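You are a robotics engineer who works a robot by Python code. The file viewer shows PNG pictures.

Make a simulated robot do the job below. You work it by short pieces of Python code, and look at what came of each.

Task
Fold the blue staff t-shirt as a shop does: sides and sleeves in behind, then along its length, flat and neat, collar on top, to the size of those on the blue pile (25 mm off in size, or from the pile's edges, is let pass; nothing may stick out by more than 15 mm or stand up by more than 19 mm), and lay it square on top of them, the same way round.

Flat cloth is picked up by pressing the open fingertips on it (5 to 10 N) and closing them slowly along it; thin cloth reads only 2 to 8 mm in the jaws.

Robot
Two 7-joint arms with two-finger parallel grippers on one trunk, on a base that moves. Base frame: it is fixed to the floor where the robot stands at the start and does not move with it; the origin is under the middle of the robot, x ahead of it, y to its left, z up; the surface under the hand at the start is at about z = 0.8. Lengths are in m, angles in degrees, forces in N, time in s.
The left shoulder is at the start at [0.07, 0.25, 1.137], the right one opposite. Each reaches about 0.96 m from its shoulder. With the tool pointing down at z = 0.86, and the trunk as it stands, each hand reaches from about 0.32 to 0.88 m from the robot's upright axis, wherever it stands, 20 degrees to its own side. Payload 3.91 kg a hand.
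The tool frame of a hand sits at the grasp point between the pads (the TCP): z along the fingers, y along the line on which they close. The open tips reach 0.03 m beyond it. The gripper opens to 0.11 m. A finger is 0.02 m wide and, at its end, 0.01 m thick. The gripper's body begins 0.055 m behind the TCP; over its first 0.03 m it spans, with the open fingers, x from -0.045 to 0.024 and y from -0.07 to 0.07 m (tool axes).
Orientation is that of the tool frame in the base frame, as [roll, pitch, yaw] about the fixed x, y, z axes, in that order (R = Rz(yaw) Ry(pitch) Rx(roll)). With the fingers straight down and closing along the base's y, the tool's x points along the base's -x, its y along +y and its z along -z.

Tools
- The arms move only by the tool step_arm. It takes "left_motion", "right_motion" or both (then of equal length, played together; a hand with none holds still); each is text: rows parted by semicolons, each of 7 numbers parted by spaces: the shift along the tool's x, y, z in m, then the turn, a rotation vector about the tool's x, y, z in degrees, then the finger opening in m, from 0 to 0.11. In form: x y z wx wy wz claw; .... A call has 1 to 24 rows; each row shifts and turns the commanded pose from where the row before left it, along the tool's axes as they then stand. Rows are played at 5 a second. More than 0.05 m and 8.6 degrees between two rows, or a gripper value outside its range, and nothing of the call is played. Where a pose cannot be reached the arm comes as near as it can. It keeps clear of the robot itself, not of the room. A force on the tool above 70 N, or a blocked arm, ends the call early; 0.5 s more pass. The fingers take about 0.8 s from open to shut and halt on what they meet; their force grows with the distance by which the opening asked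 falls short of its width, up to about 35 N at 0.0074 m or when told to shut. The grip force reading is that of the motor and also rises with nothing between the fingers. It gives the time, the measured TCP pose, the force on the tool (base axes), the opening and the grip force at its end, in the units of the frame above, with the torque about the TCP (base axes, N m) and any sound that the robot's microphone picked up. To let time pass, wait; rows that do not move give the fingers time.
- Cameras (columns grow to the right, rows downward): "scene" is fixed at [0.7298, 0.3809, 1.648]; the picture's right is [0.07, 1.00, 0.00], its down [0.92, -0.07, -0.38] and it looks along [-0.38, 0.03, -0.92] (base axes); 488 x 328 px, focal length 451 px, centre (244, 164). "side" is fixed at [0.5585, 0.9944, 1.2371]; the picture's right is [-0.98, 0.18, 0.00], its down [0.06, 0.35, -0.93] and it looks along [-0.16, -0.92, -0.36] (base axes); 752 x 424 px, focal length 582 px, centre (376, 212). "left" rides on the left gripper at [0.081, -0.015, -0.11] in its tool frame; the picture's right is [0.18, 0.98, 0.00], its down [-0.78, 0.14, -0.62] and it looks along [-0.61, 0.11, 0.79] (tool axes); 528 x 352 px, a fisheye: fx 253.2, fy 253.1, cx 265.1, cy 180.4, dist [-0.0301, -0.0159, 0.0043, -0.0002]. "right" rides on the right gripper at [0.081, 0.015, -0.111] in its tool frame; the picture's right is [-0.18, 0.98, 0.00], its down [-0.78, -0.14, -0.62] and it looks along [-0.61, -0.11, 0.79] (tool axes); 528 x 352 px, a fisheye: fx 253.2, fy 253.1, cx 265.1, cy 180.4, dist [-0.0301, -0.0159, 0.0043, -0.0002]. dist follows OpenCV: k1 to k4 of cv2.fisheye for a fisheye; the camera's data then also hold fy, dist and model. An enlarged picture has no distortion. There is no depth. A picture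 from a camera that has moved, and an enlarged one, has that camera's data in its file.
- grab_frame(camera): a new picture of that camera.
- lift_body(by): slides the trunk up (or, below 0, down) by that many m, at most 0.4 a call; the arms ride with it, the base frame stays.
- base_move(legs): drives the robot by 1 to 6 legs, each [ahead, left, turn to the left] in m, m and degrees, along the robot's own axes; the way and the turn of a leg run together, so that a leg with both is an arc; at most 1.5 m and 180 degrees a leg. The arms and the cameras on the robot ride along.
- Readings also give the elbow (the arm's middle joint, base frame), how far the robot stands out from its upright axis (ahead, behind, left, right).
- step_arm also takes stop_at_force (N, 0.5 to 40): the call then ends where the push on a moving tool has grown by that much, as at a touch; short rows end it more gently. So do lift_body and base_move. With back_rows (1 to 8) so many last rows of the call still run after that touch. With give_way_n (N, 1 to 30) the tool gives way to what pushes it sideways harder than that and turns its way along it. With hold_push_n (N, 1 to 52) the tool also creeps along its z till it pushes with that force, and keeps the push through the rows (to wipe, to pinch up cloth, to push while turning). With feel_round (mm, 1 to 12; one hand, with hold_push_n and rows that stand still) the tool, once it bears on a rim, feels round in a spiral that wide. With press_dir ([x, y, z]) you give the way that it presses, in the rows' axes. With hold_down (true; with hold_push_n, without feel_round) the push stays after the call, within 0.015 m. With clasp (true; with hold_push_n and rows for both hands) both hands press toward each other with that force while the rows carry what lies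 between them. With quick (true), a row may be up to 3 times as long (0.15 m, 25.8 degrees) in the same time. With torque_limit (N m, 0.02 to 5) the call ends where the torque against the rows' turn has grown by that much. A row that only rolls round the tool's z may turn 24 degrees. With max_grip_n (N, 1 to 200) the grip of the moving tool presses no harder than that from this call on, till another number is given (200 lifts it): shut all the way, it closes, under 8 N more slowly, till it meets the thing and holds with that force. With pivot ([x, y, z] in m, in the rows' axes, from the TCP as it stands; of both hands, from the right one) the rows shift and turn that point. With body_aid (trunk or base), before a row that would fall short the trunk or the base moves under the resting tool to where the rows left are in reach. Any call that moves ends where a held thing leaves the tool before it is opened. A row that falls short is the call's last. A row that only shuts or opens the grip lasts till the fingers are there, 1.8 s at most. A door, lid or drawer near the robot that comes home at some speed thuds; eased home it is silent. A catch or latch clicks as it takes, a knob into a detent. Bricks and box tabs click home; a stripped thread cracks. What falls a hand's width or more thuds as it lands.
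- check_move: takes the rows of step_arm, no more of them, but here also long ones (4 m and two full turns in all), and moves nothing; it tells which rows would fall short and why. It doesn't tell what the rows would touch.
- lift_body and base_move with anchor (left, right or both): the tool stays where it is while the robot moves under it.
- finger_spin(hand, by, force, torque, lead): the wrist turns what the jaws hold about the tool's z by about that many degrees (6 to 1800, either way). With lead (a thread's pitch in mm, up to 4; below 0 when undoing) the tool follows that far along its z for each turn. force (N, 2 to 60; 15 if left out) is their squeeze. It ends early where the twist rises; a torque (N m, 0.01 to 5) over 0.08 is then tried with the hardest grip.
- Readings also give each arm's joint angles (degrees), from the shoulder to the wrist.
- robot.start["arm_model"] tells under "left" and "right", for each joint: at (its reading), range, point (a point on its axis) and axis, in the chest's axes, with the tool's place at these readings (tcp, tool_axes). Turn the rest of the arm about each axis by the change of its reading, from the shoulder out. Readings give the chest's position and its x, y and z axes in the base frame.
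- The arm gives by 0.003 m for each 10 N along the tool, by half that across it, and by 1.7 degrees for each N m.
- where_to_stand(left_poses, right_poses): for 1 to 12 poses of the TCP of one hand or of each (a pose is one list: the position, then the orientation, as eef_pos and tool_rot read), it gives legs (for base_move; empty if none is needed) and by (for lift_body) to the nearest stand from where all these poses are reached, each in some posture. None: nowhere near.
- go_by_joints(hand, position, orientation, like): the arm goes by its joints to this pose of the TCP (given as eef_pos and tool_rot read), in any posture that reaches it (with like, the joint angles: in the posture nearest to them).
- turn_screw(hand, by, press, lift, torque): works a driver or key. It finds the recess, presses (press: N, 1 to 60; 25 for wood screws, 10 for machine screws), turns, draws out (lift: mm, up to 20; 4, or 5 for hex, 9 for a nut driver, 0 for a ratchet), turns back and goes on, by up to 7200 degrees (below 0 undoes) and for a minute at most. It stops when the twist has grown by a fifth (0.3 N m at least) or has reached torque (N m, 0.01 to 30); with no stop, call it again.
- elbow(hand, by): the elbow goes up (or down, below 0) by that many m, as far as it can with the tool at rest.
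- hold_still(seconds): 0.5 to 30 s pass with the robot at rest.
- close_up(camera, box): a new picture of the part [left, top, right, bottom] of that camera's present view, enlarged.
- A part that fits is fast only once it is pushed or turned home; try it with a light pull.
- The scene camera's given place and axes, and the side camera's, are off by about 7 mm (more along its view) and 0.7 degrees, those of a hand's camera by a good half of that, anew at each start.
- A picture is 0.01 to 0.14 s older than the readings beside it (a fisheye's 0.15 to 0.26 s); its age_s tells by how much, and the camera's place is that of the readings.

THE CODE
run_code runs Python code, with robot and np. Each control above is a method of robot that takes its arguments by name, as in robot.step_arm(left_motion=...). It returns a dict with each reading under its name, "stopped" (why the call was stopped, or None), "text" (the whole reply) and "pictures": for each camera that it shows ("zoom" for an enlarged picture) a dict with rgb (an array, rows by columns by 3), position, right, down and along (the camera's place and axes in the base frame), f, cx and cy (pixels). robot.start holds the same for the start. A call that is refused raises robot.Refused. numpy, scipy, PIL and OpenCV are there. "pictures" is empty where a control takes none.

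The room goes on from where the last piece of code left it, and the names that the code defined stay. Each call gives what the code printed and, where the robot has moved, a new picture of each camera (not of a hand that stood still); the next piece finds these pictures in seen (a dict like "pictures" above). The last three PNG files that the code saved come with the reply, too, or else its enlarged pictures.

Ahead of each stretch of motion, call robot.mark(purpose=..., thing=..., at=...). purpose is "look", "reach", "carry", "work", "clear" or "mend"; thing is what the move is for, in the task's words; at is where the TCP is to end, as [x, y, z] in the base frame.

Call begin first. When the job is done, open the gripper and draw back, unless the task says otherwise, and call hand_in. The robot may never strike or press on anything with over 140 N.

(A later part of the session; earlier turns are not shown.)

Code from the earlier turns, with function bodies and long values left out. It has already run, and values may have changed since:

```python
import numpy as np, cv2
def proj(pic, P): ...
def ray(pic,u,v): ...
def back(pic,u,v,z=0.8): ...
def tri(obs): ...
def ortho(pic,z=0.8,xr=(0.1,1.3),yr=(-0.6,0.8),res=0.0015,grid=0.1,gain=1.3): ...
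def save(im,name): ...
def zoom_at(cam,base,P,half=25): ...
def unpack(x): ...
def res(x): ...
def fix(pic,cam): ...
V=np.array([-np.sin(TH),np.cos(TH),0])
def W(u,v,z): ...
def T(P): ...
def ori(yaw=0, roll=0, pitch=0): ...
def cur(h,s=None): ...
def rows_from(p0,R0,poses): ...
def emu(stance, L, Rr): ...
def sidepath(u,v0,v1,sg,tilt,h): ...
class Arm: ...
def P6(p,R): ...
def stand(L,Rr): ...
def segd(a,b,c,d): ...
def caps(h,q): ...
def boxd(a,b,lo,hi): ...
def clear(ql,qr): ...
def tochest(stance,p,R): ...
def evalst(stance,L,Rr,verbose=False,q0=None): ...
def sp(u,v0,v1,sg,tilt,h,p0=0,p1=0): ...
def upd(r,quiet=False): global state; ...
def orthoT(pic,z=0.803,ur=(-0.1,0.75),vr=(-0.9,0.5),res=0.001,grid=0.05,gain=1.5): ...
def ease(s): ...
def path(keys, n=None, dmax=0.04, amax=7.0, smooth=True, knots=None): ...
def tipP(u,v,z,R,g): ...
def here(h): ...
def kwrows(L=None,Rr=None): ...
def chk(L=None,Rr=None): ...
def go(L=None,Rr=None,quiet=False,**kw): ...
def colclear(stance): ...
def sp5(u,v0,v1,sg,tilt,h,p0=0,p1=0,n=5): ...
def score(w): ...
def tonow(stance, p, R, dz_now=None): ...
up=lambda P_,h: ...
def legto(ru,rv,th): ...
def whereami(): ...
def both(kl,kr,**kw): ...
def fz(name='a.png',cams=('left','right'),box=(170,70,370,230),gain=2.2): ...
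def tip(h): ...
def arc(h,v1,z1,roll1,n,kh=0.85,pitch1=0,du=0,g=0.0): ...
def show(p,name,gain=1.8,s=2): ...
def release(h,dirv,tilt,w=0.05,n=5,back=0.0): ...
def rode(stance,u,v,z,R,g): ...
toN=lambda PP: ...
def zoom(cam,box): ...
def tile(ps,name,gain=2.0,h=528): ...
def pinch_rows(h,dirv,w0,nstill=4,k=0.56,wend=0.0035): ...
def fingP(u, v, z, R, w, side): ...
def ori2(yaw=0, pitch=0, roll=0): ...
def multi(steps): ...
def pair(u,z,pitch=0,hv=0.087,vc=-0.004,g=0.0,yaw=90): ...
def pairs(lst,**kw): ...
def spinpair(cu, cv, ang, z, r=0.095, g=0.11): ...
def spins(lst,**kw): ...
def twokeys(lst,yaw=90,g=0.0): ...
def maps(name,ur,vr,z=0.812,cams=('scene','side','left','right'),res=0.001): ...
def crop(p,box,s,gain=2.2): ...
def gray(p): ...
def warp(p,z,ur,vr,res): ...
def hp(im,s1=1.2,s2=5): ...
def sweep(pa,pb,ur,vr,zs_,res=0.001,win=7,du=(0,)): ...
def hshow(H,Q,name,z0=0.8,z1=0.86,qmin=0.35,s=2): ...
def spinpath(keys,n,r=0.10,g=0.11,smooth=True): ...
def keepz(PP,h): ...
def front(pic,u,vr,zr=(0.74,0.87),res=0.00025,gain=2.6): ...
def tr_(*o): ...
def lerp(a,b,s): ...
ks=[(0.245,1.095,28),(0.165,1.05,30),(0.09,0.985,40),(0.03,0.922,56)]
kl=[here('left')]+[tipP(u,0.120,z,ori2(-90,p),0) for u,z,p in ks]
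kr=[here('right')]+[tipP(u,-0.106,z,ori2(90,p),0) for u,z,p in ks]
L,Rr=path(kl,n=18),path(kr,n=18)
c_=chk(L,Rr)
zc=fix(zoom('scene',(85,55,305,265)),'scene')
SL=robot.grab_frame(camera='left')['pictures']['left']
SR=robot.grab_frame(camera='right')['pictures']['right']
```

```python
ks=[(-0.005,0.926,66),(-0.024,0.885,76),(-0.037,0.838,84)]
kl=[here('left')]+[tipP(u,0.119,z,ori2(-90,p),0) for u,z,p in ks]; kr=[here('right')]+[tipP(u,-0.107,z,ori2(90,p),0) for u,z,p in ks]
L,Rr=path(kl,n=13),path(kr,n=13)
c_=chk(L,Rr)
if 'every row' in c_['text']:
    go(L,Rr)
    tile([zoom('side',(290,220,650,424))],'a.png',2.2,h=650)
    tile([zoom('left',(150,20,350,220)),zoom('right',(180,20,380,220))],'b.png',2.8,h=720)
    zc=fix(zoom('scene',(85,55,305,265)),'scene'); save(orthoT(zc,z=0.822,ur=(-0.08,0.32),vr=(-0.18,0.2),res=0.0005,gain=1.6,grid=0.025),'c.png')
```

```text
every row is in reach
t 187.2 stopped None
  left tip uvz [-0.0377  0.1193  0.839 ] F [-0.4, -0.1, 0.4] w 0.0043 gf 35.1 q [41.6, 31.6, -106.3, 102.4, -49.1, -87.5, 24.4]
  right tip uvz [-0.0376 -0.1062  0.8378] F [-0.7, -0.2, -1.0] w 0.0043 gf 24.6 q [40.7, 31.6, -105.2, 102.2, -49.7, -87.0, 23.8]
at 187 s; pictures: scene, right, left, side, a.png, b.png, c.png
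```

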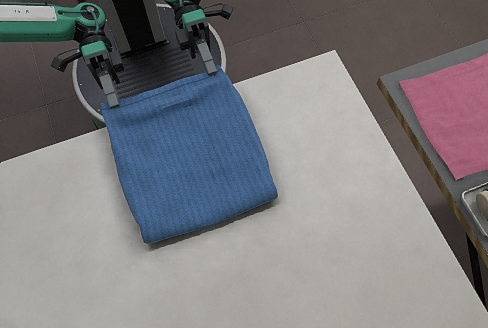

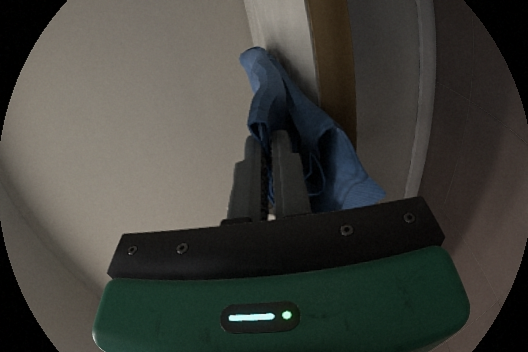

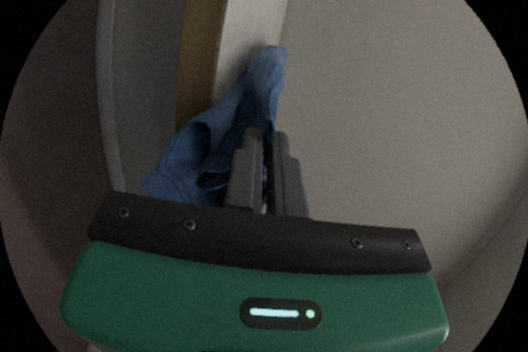

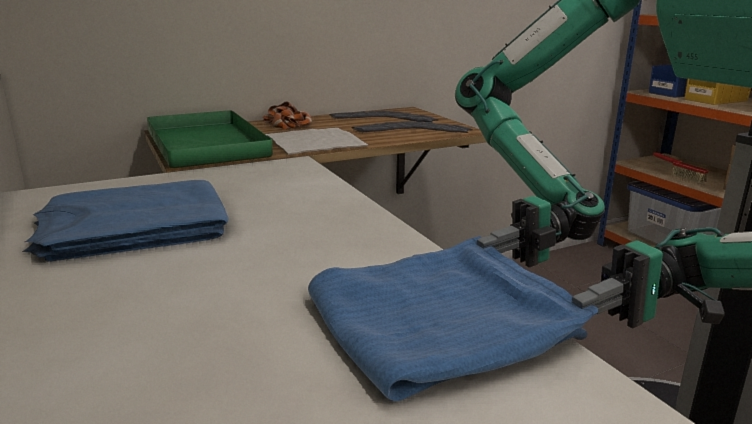

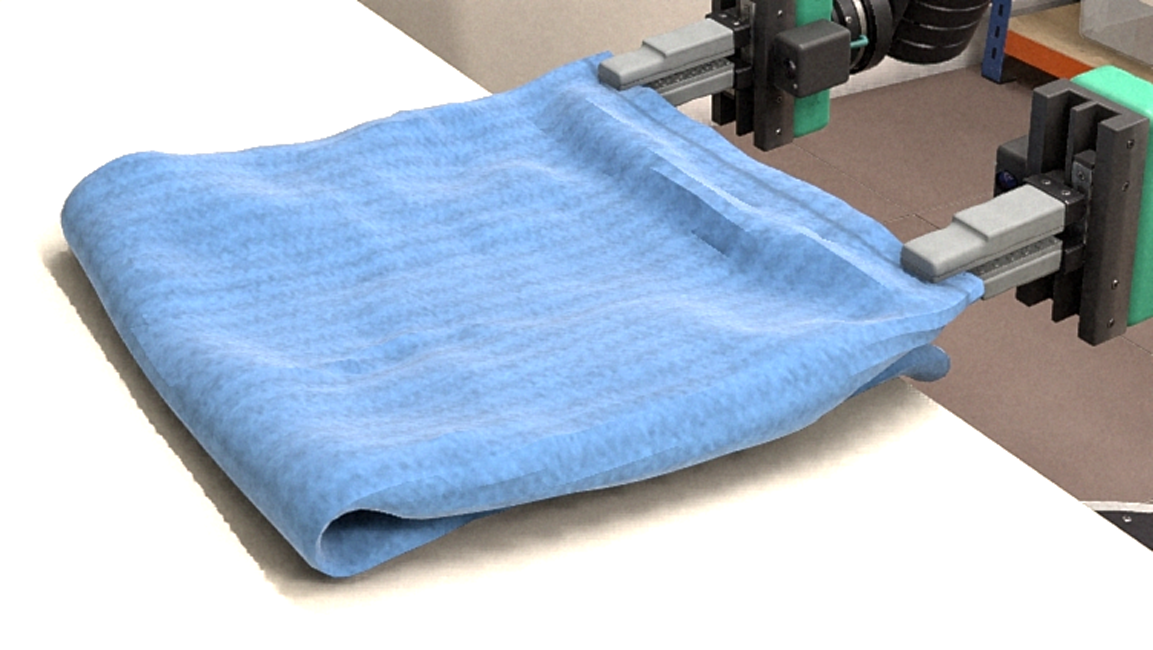

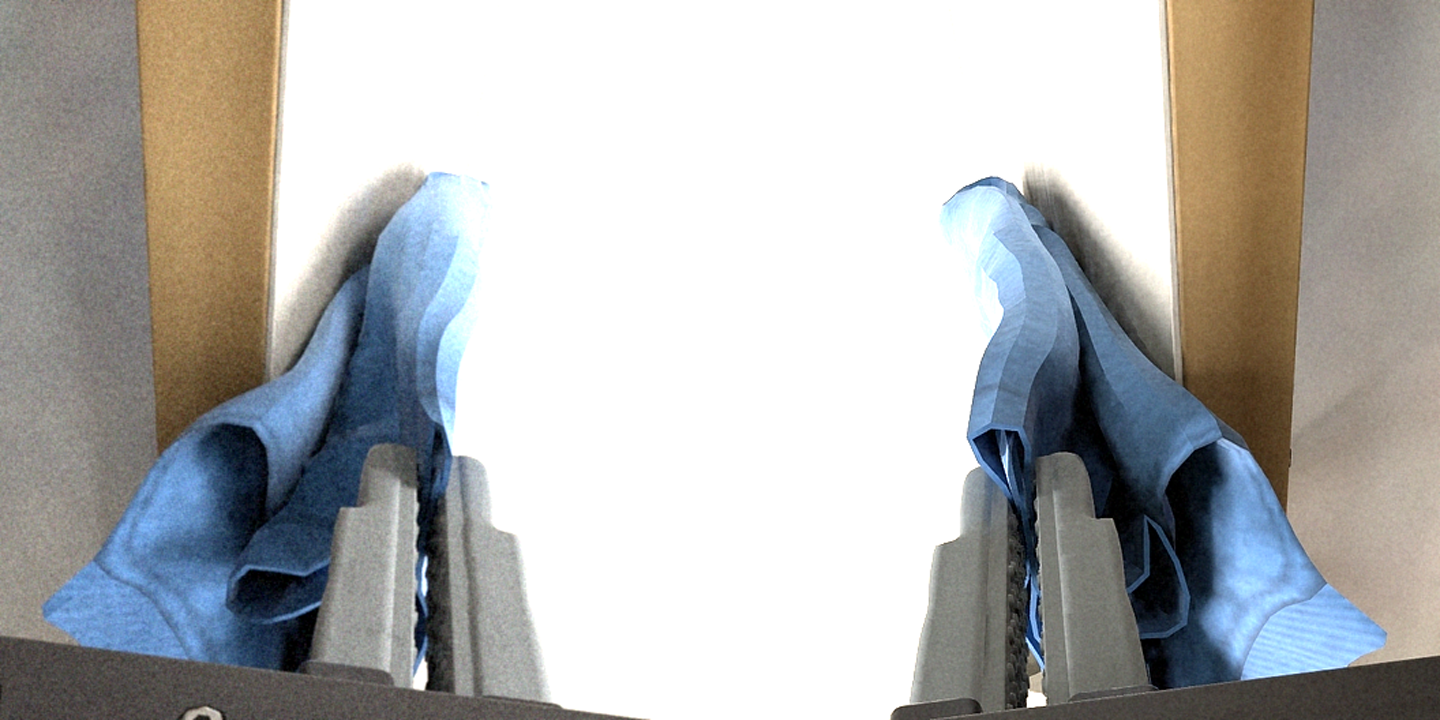

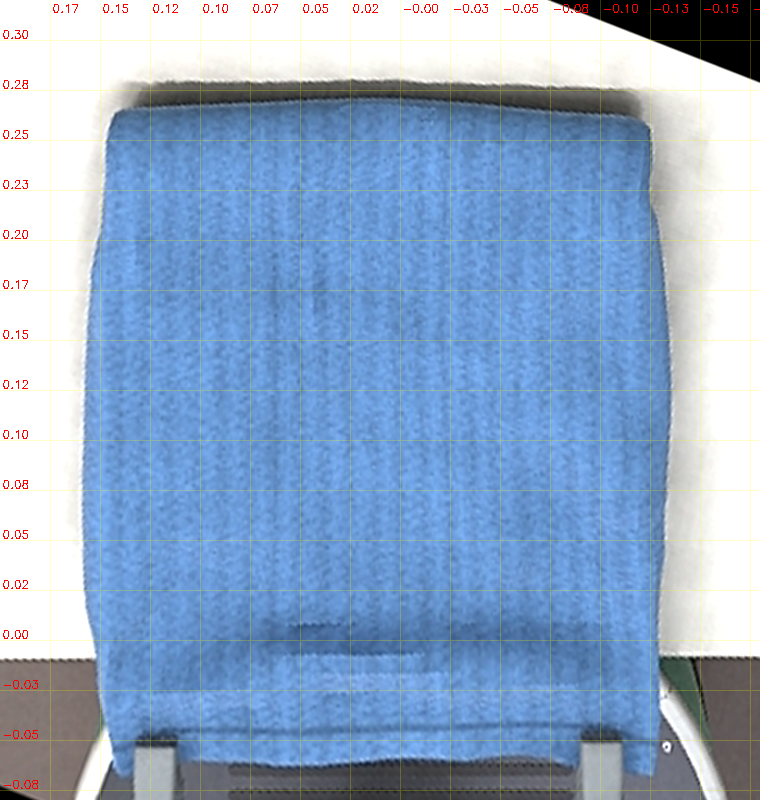

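```python
zl=zoom('left',(140,90,300,215)); zr=zoom('right',(230,90,395,215)); zs=fix(zoom('side',(540,280,620,350)),'side'); zc=fix(zoom('scene',(90,50,240,150)),'scene')
tile([zl,zr],'a.png',3.0,h=700); tile([zs,zc],'b.png',2.0,h=500)
print([p['rgb'].shape for p in(zl,zr,zs,zc)])
SL2=robot.grab_frame(camera='left')['pictures']['left']; SR2=robot.grab_frame(camera='right')['pictures']['right']
save(np.vstack([np.hstack([crop(SL,(50,80,210,215),4.4,3),crop(SR,(330,80,490,215),4.4,3)]),np.hstack([crop(SL2,(130,100,290,215),4.4,3),crop(SR2,(240,100,400,215),4.4,3)])]),'c.png')
```

```text
[(528, 528, 3), (528, 528, 3), (424, 752, 3), (328, 488, 3)]
at 187 s; pictures: a.png, b.png, c.png
```

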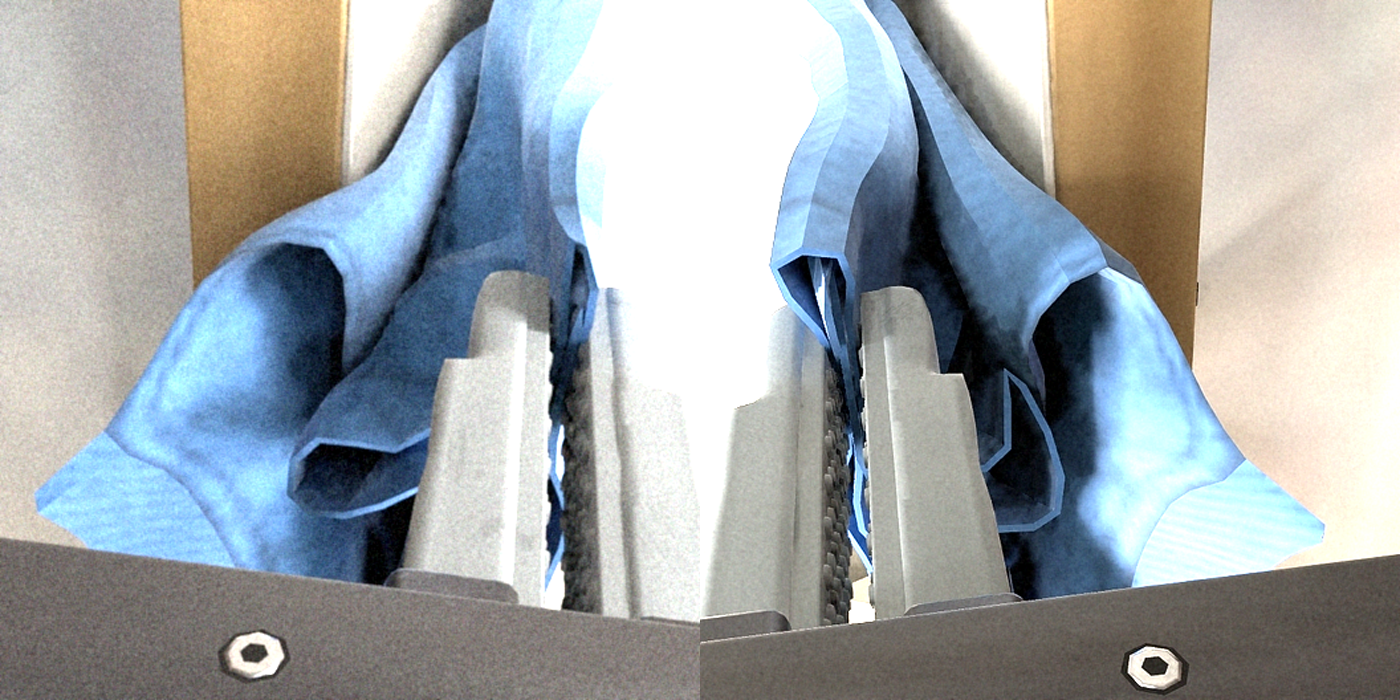

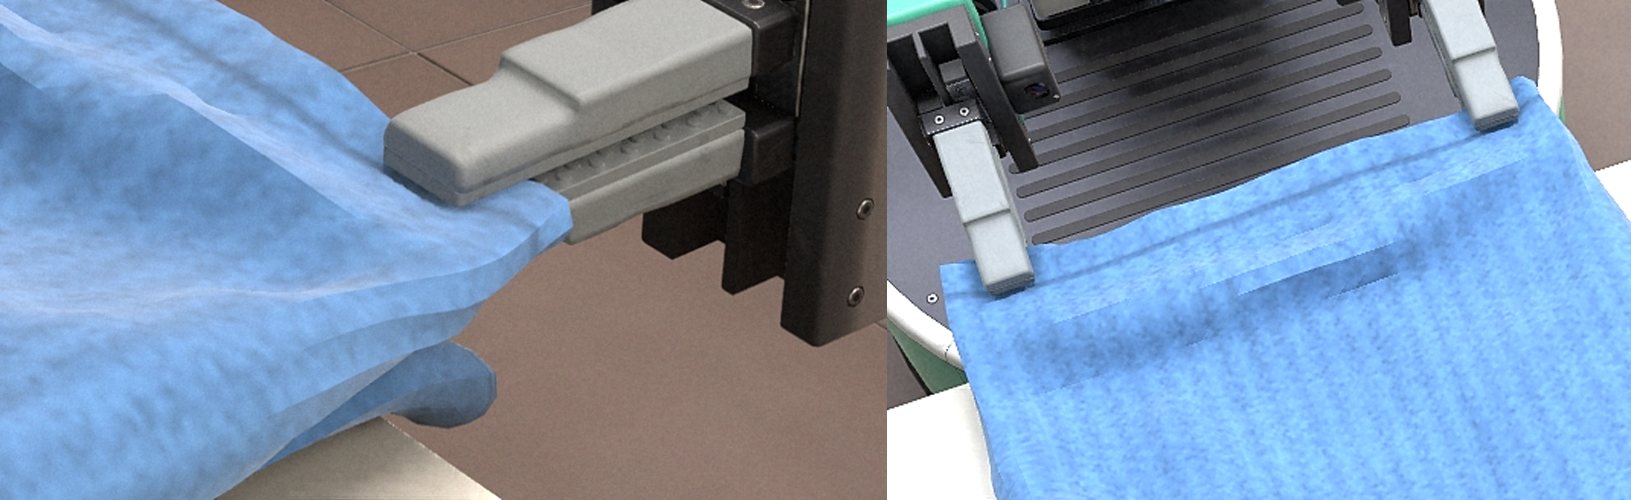

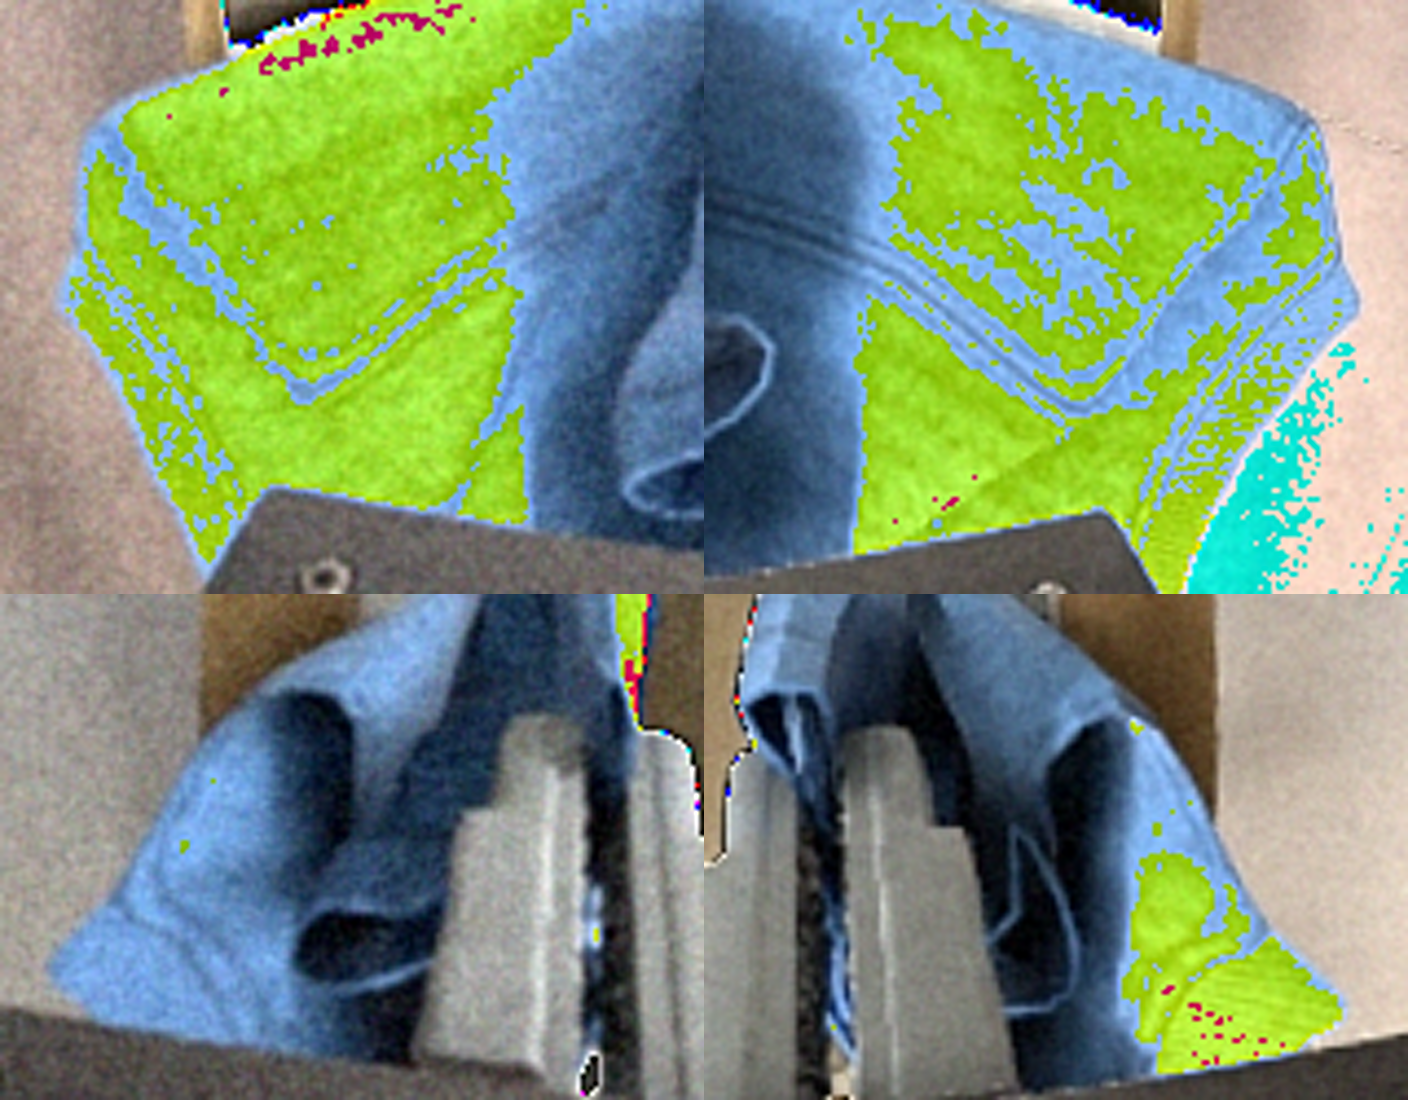

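```python
def crop(p,box,s,gain=2.2):
    l,t,r_,b_=box; return cv2.resize(np.clip(p['rgb'][t:b_,l:r_]*float(gain),0,255).astype(np.uint8),None,fx=s,fy=s,interpolation=cv2.INTER_CUBIC)
k=700/528
def along(p,x,y,vs):
    d=ray(p,x,y); c0=T(p['position']); dv=d@V
    return [np.round(T(p['position']+d*(v-c0[1])/dv),3).tolist() for v in vs]
print('L flap corner',along(zl,293/k,485/k,(0.04,0.05,0.06,0.07,0.08)))
print('R flap bend',along(zr,(1057-700)/k,505/k,(-0.04,-0.05,-0.06,-0.07,-0.08)))
print('R flap tip',along(zr,(1008-700)/k,370/k,(-0.05,-0.06,-0.07,-0.08,-0.09)))
print('L spike',tr_((zl,37/k,505/k),(SL,50+60/4.4,80+300/4.4)))
print('R spike',tr_((zr,(1324-700)/k,528/k),(SR,330+(1358-704)/4.4,80+302/4.4)))
kd=500/424
print('L shoulder',tr_((zl,300/k,245/k),(SL,50+100/4.4,80+118/4.4),(zs,492/kd,385/kd)))
print('R shoulder',tr_((zr,(1105-700)/k,268/k),(SR,330+(1310-704)/4.4,80+120/4.4)))
print('L hem corner',tr_((zl,580/k,245/k),(zs,570/kd,220/kd)))
for nm,p,xy in(('L',zl,(343,100)),('R',zr,(1052-700,100))):
    d=ray(p,xy[0]/k,xy[1]/k); print(nm,'table edge',np.round(T(p['position']+d*(0.801-p['position'][2])/d[2]),4))
```

```text
L flap corner [[0.006, 0.04, 0.781], [-0.006, 0.05, 0.785], [-0.018, 0.06, 0.789], [-0.029, 0.07, 0.792], [-0.041, 0.08, 0.796]]
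R flap bend [[-0.014, -0.04, 0.796], [-0.025, -0.05, 0.799], [-0.037, -0.06, 0.802], [-0.048, -0.07, 0.805], [-0.059, -0.08, 0.808]]
R flap tip [[0.031, -0.05, 0.795], [0.016, -0.06, 0.798], [0.0, -0.07, 0.802], [-0.015, -0.08, 0.805], [-0.03, -0.09, 0.808]]
L spike (array([-0.0616,  0.0834,  0.7593]), [[-0.6, -4.3], [-0.2, 1.0]])
R spike (array([-0.0739, -0.0779,  0.7693]), [[0.4, -3.3], [0.2, 0.8]])
L shoulder (array([-0.0499,  0.1325,  0.7992]), [[-0.1, 5.0], [2.5, 1.5], [12.1, 8.5]])
R shoulder (array([-0.0592, -0.1218,  0.7992]), [[-0.2, 2.7], [-0.1, -0.7]])
L hem corner (array([-0.0493,  0.1417,  0.8406]), [[6.6, 6.3], [0.7, 8.0]])
L table edge [-0.0368  0.1512  0.801 ]
R table edge [-0.0421 -0.1416  0.801 ]
at 187 s; pictures: none, as the robot has not moved
```

```python
ks=[(-0.005,0.91,72),(0.055,1.005,55),(0.14,1.085,42),(0.21,1.112,34),(0.27,1.11,28)]
kl=[here('left')]+[tipP(u,0.119,z,ori2(-90,p),0) for u,z,p in ks]; kr=[here('right')]+[tipP(u,-0.107,z,ori2(90,p),0) for u,z,p in ks]
L,Rr=path(kl,n=20),path(kr,n=20)
c_=chk(L,Rr)
CF=(-0.16,0.005,0,0.16)
nxt=pairs([(0.27,1.11,28),(0.37,1.05,15),(0.48,0.955,5),(0.58,0.82,0)],hv=0.113,vc=0.006); nx2=pairs([(0.58,0.815,0)],hv=0.078,vc=0.006)
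print(robot.check_move(**kwrows(L[1::2]+[(*tonow(CF,p,R),g) for p,R,g in nxt[0]+nx2[0]],Rr[1::2]+[(*tonow(CF,p,R),g) for p,R,g in nxt[1]+nx2[1]]))['text'])
if 'every row' in c_['text']:
    robot.mark(purpose='mend',thing='folded blue t-shirt, hem (regrip on the flaps and fold again)',at=list(W(0.58,0.119,0.85)))
    go(L,Rr)
    r=upd(robot.base_move(legs=[legto(*CF[:3])],anchor='both')); print(whereami())
    tile([zoom('side',(230,40,650,424))],'a.png',2.2,h=800)
```

```text
every row is in reach
every row is in reach
t 191.9 stopped None
  left tip uvz [0.2709 0.1182 1.11  ] F [-0.5, -0.6, -0.3] w 0.0041 gf 35.1 q [83.2, 17.8, -75.0, 64.3, 58.2, -78.5, -44.6]
  right tip uvz [ 0.2708 -0.1073  1.1103] F [-0.4, 0.2, -0.7] w 0.0043 gf 24.6 q [82.9, 18.4, -74.5, 64.8, 58.1, -78.3, -45.0]
t 200.7 stopped None
  left tip uvz [0.2666 0.1188 1.1103] F [-0.2, -0.1, 0.0] w 0.0041 gf 34.6 q [76.8, 35.3, -75.5, 142.6, 60.3, -108.8, 8.0]
  right tip uvz [ 0.2664 -0.1072  1.1105] F [-0.4, 0.7, -0.8] w 0.0043 gf 24.7 q [76.3, 35.4, -75.0, 142.6, 60.2, -108.6, 7.6]
(array([-0.1593,  0.0075]), np.float64(-0.2), 0.161)
at 201 s; pictures: scene, right, left, side, a.png
```

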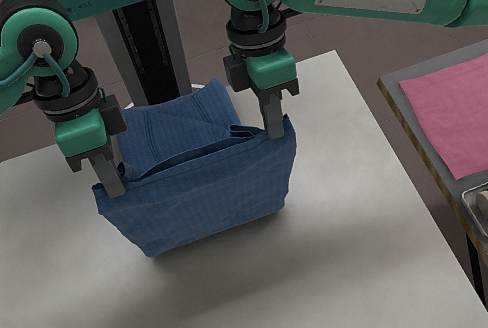

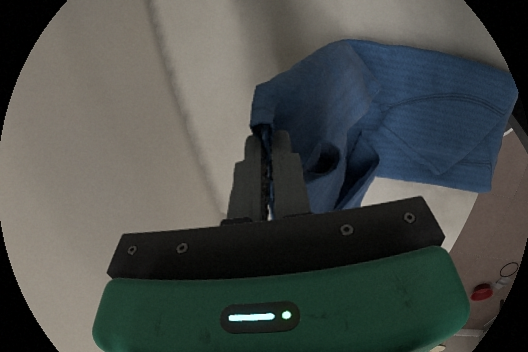

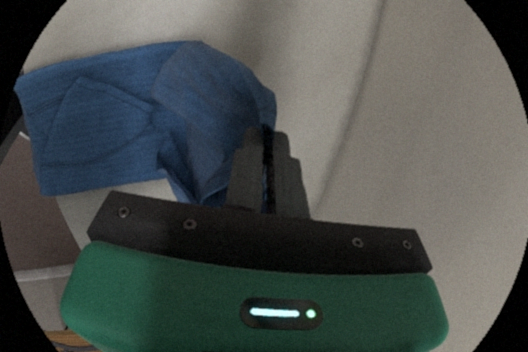

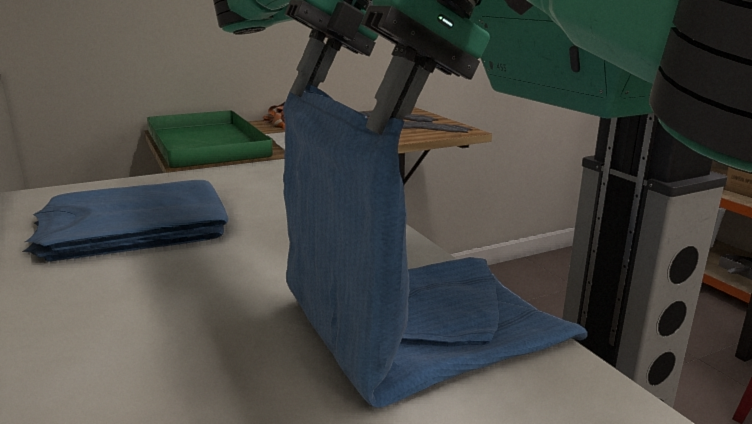

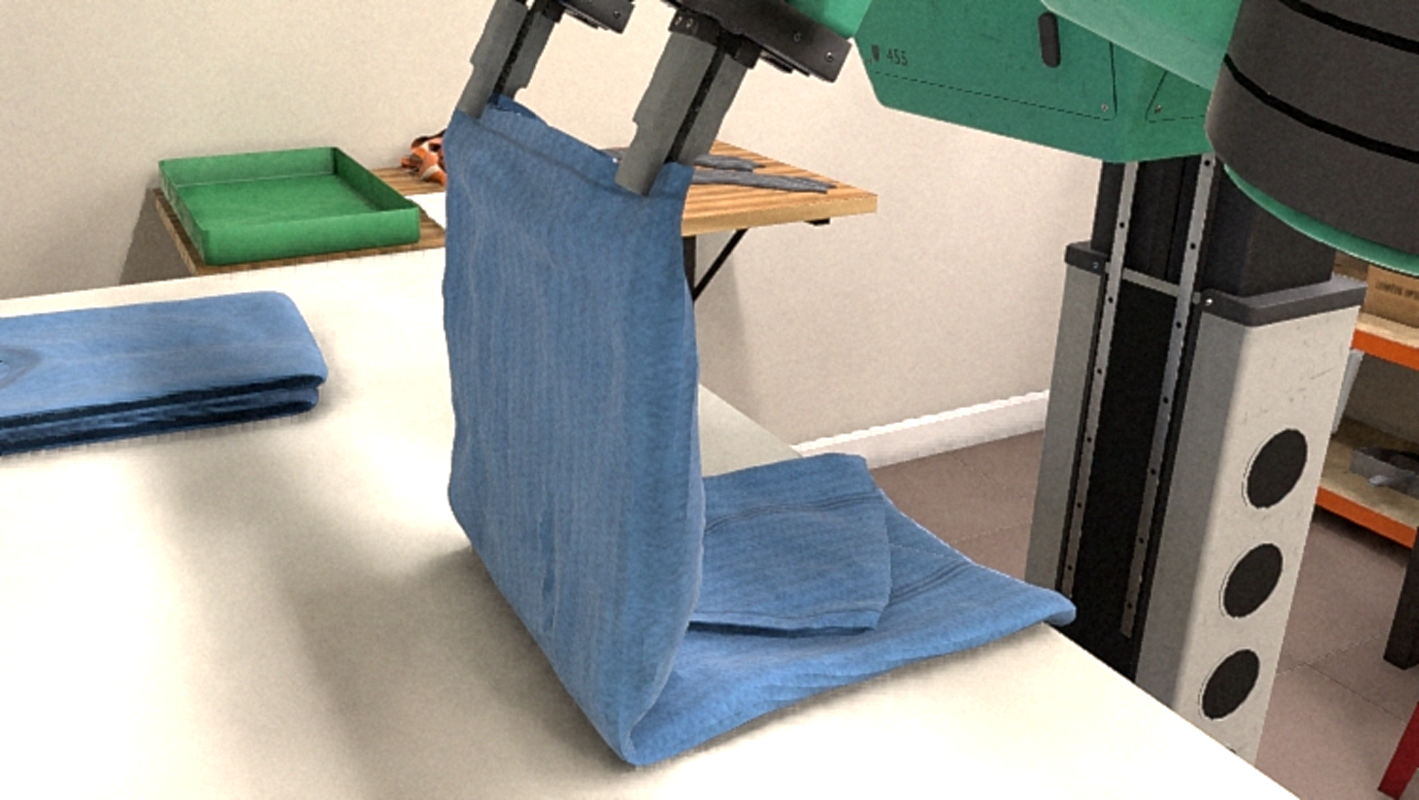

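```python
print(whereami())
print(tip('left'),tip('right'))
sc=robot.grab_frame(camera='scene')['pictures']['scene']; sd=robot.grab_frame(camera='side')['pictures']['side']
l=robot.grab_frame(camera='left')['pictures']['left']; r=robot.grab_frame(camera='right')['pictures']['right']
tile([sc,sd],'a.png')
tile([l,r],'b.png')
```

```text
(array([-0.1593,  0.0075]), np.float64(-0.2), 0.161)
[0.26655951 0.11881254 1.11028719] [ 0.26642762 -0.10719349  1.11046273]
at 201 s; pictures: a.png, b.png
```

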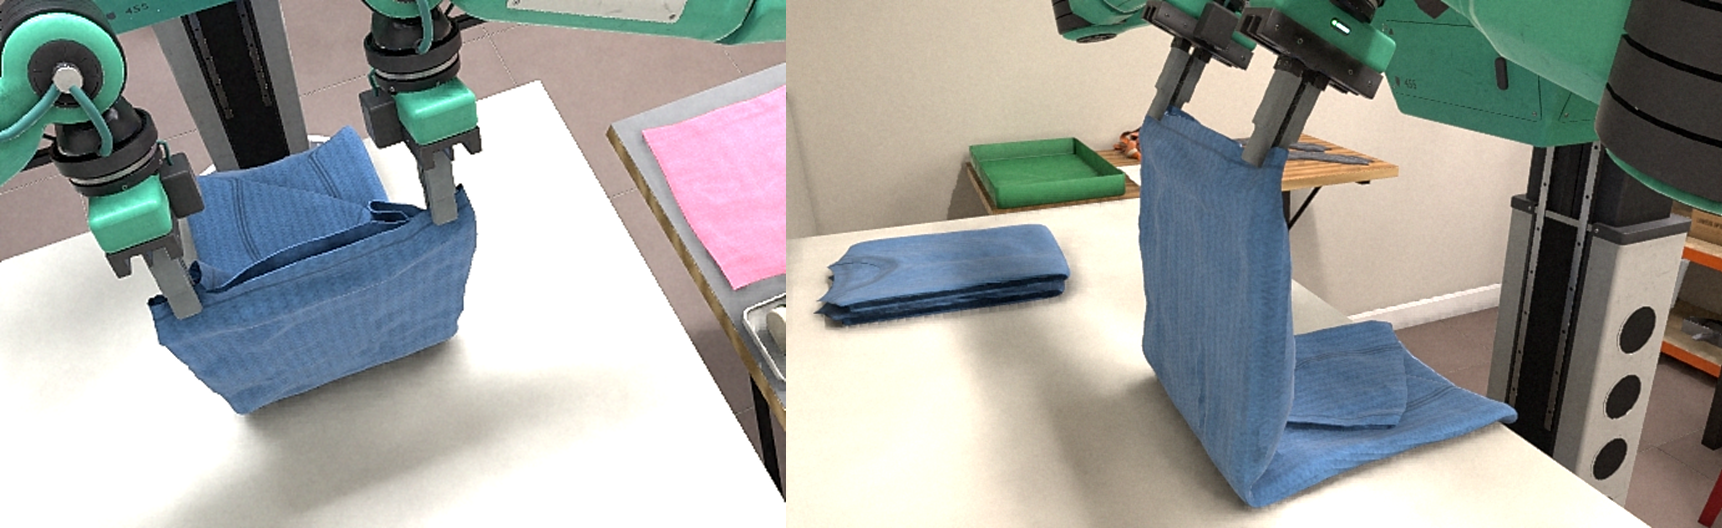

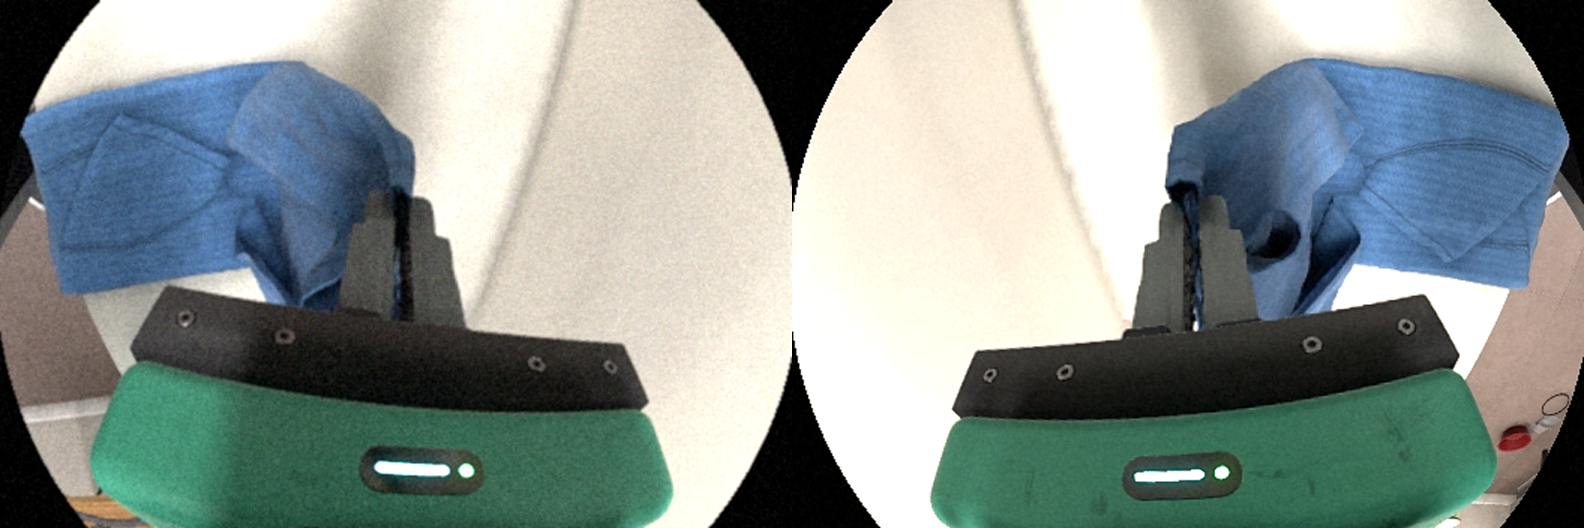

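```python
def hp2(u,z,pitch,vl=0.119,vr=-0.107,g=0.0):
    return tipP(u,vl,z,ori2(-90,pitch),g),tipP(u,vr,z,ori2(90,pitch),g)
ks=[hp2(0.385,1.05,15),hp2(0.482,0.955,5),hp2(0.552,0.868,0),hp2(0.581,0.822,0)]
L,Rr=both([here('left')]+[k[0] for k in ks],[here('right')]+[k[1] for k in ks],dmax=0.028)
print(len(L)); r=chk(L,Rr)
if 'every row' in r['text']:
    robot.mark(purpose='mend',thing='blue staff t-shirt',at=list(map(float,(L[-1][0]+Rr[-1][0])/2)))
    go(L,Rr)
    G=maps('m.png',(-0.1,0.7),(-0.22,0.24),cams=('scene','side'))
    fz('b.png',box=(120,30,410,240))
```

```text
21
every row is in reach
t 205.8 stopped None
  left tip uvz [0.5814 0.1195 0.8217] F [0.0, 0.0, -0.1] w 0.0041 gf 35.0 q [67.1, 10.7, -84.1, 45.1, 72.4, -75.2, -54.5]
  right tip uvz [ 0.5805 -0.1064  0.8219] F [-0.2, 0.1, -0.2] w 0.0043 gf 24.9 q [66.7, 10.4, -83.0, 45.0, 71.4, -75.7, -54.5]
at 206 s; pictures: scene, right, left, side, m.png, b.png
```

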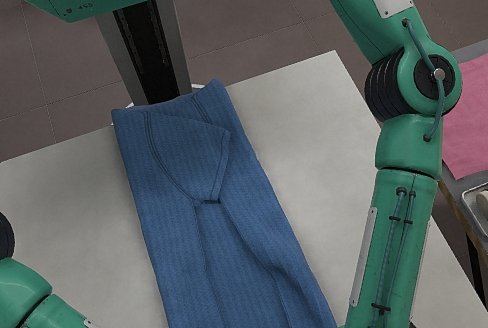

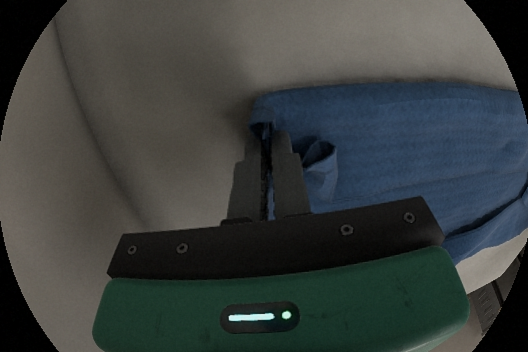

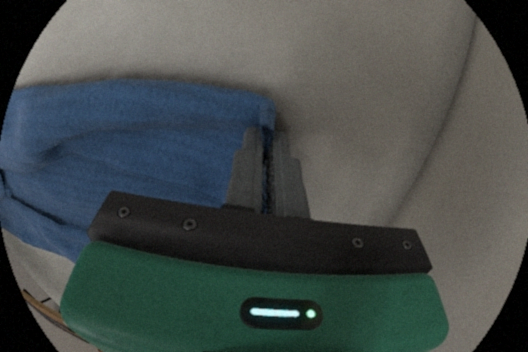

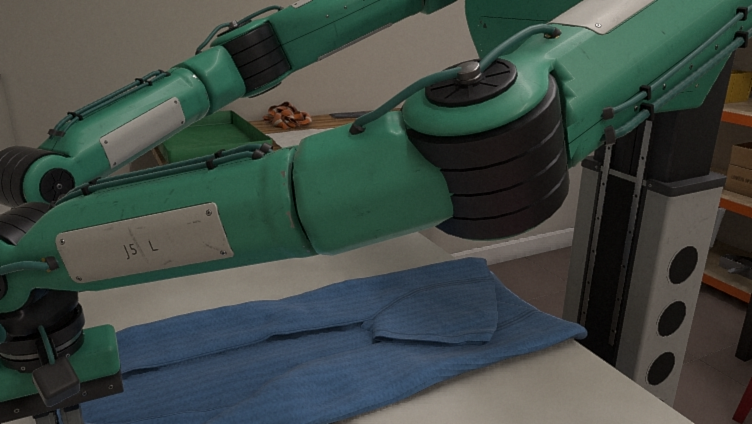

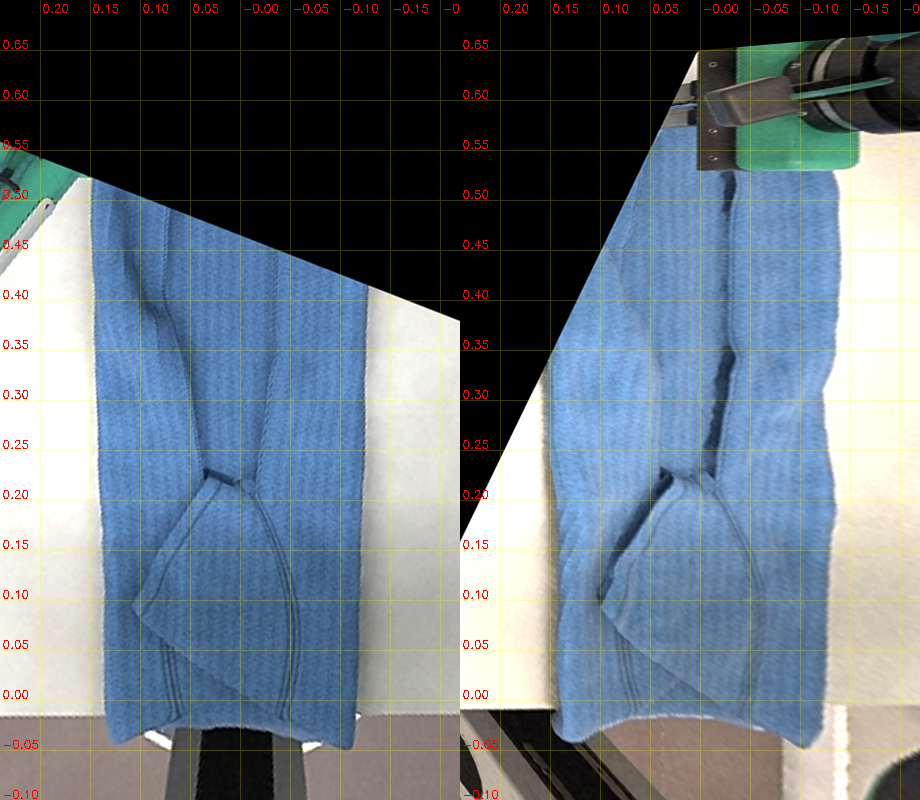

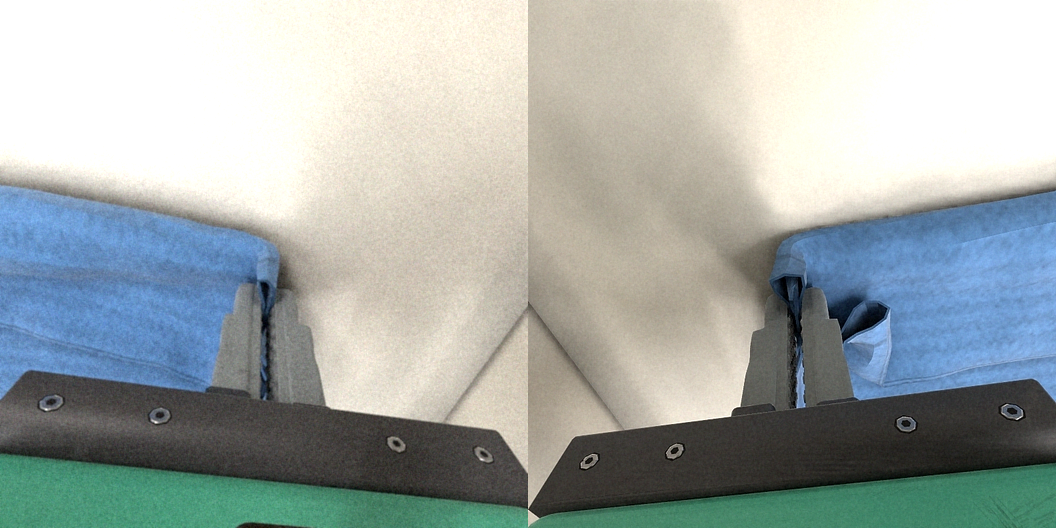

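```python
zl=zoom('left',(0,40,330,290)); zr=zoom('right',(198,40,528,290))
tile([zl,zr],'a.png',gain=2.6,h=700)
zr2=zoom('right',(235,100,375,230)); zl2=zoom('left',(170,80,310,210))
tile([zl2,zr2],'b.png',gain=2.8,h=700)
zs=zoom('side',(0,270,380,424)); zc=zoom('scene',(130,170,370,328))
tile([zs,zc],'c.png',gain=2.2,h=450)
```

```text
at 206 s; pictures: a.png, b.png, c.png
```

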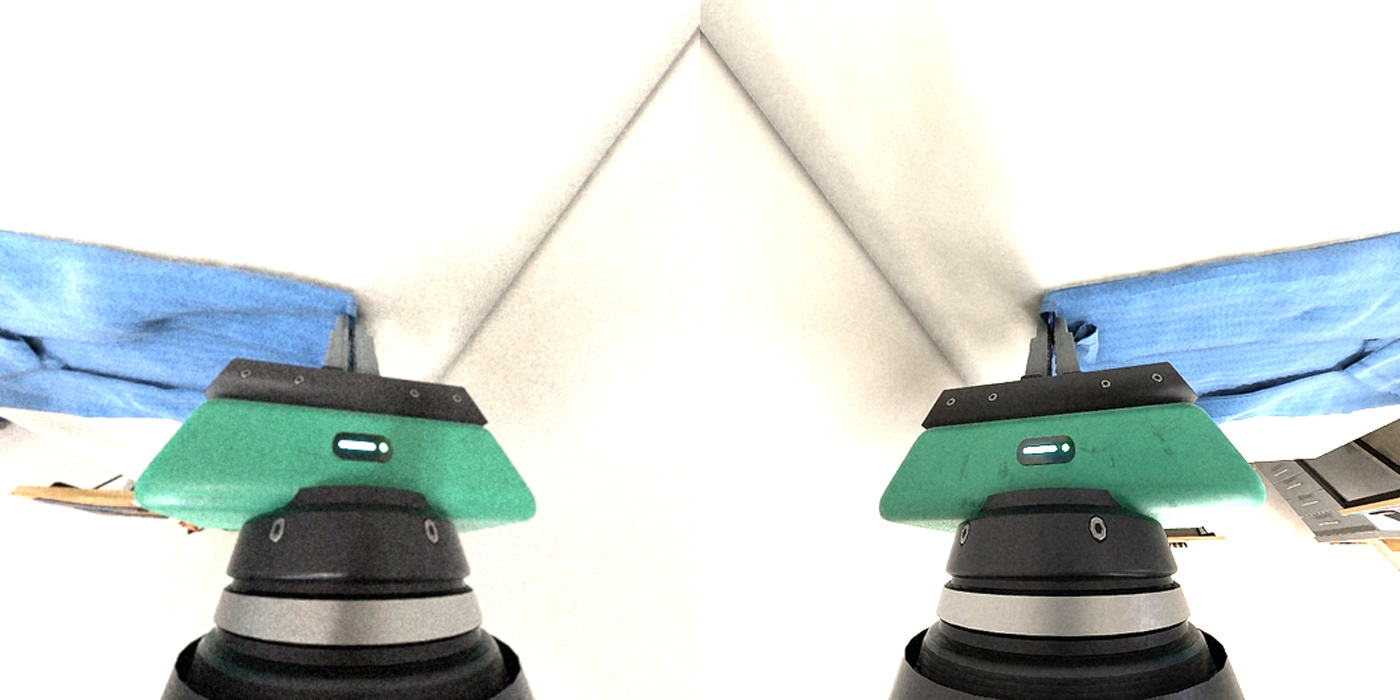

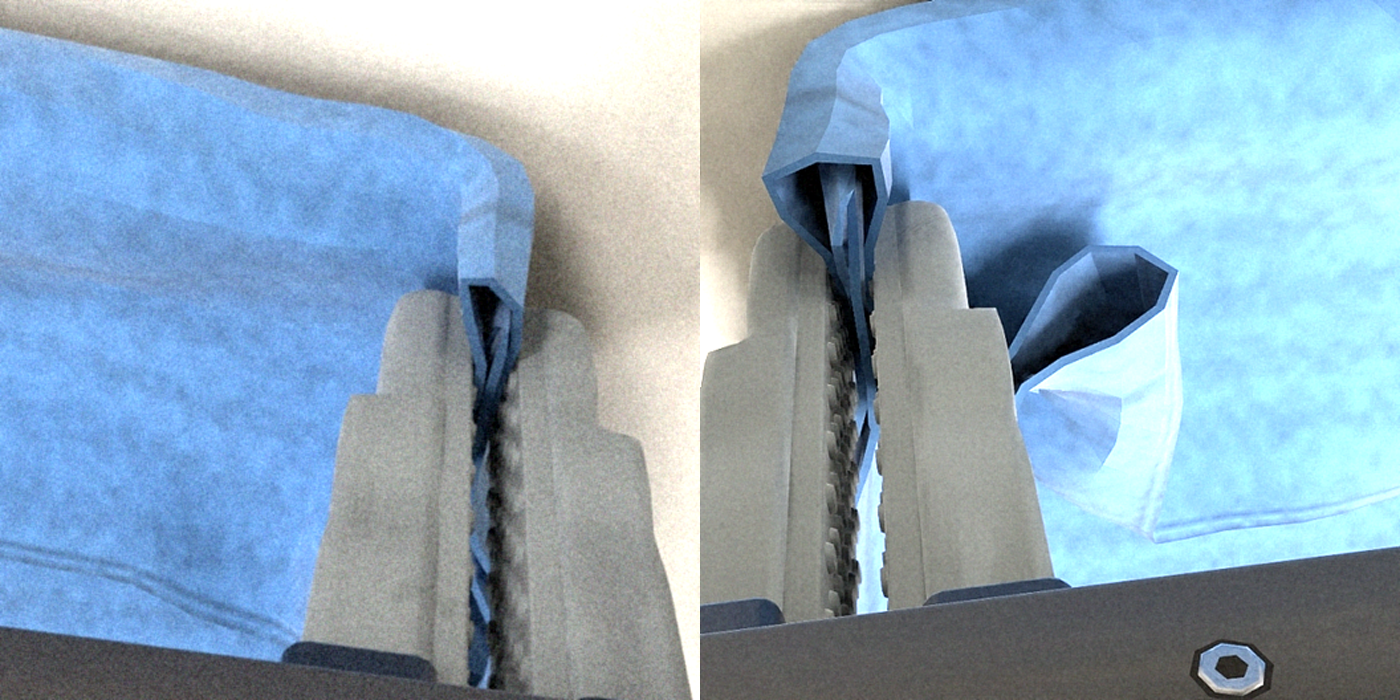

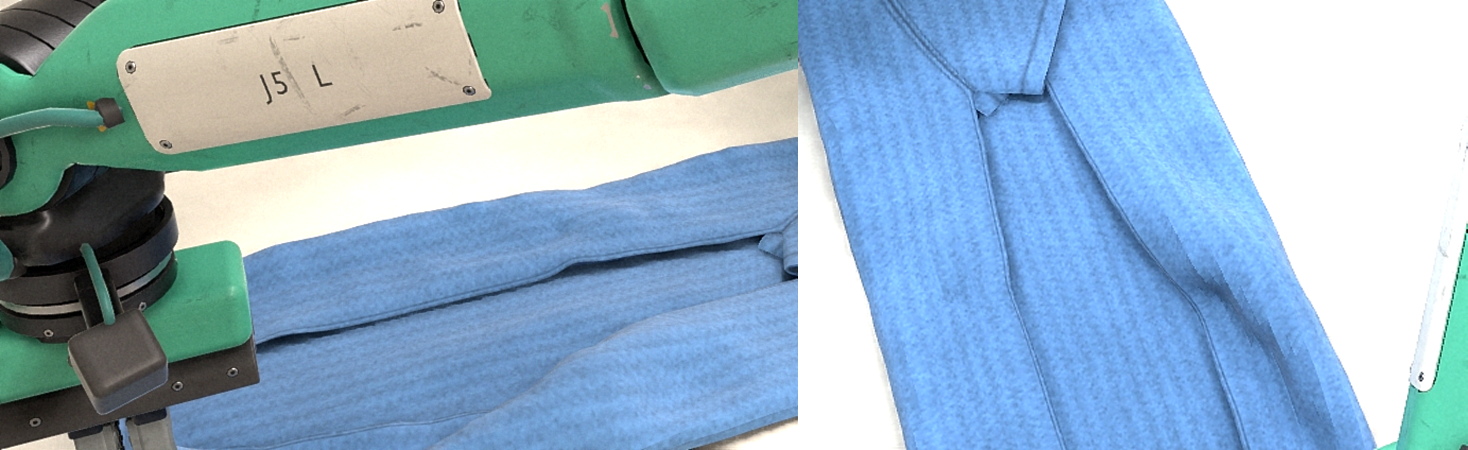

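```python
s=zr2['rgb'].shape[0]/700
def bk(p,x,y,zs_,s): 
    return [np.round(T(back(p,x*s,y*s,z)),3).tolist() for z in zs_]
print(zr2['rgb'].shape, T(zr2['position']))
for nm,(x,y) in dict(tubeTop=(420,245),tubeR=(477,270),edgeJ=(455,541),edgeFar=(699,492),root=(320,390),shadow=(370,205),corner=(130,155),fingtip=(215,202)).items():
    print(nm,bk(zr2,x,y,(0.81,0.82,0.83,0.84,0.85),s))
for nm,(x,y) in dict(seam0=(0,545),seam1=(130,570),seam2=(290,640),corner=(490,280),edge=(0,30),edge2=(380,105)).items():
    print(nm,bk(zl2,x,y,(0.81,0.82,0.83,0.84),s))
G=maps('m.png',(0.15,0.66),(-0.2,0.22),z=0.81,cams=('left','right','scene'),res=0.0007)
```

```text
(528, 528, 3) [ 0.56649817 -0.18675724  0.9636    ]
tubeTop [[0.54, -0.097, 0.81], [0.542, -0.103, 0.82], [0.544, -0.109, 0.83], [0.545, -0.114, 0.84], [0.547, -0.12, 0.85]]
tubeR [[0.532, -0.091, 0.81], [0.534, -0.097, 0.82], [0.536, -0.103, 0.83], [0.538, -0.11, 0.84], [0.541, -0.116, 0.85]]
edgeJ [[0.536, -0.034, 0.81], [0.538, -0.044, 0.82], [0.54, -0.054, 0.83], [0.542, -0.064, 0.84], [0.544, -0.074, 0.85]]
edgeFar [[0.493, -0.038, 0.81], [0.498, -0.048, 0.82], [0.503, -0.058, 0.83], [0.507, -0.067, 0.84], [0.512, -0.077, 0.85]]
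root [[0.557, -0.073, 0.81], [0.558, -0.08, 0.82], [0.558, -0.087, 0.83], [0.559, -0.095, 0.84], [0.56, -0.102, 0.85]]
shadow [[0.547, -0.105, 0.81], [0.548, -0.11, 0.82], [0.55, -0.115, 0.83], [0.551, -0.121, 0.84], [0.552, -0.126, 0.85]]
corner [[0.58, -0.119, 0.81], [0.58, -0.123, 0.82], [0.579, -0.128, 0.83], [0.578, -0.132, 0.84], [0.577, -0.137, 0.85]]
fingtip [[0.57, -0.109, 0.81], [0.569, -0.114, 0.82], [0.569, -0.119, 0.83], [0.569, -0.124, 0.84], [0.569, -0.13, 0.85]]
seam0 [[0.507, 0.066, 0.81], [0.511, 0.075, 0.82], [0.515, 0.084, 0.83], [0.519, 0.093, 0.84]]
seam1 [[0.529, 0.065, 0.81], [0.531, 0.074, 0.82], [0.534, 0.082, 0.83], [0.536, 0.091, 0.84]]
seam2 [[0.557, 0.053, 0.81], [0.558, 0.063, 0.82], [0.559, 0.072, 0.83], [0.559, 0.082, 0.84]]
corner [[0.58, 0.129, 0.81], [0.58, 0.134, 0.82], [0.579, 0.139, 0.83], [0.578, 0.143, 0.84]]
edge [[0.513, 0.152, 0.81], [0.517, 0.155, 0.82], [0.52, 0.158, 0.83], [0.524, 0.161, 0.84]]
edge2 [[0.562, 0.151, 0.81], [0.562, 0.154, 0.82], [0.562, 0.157, 0.83], [0.563, 0.161, 0.84]]
at 206 s; pictures: m.png
```

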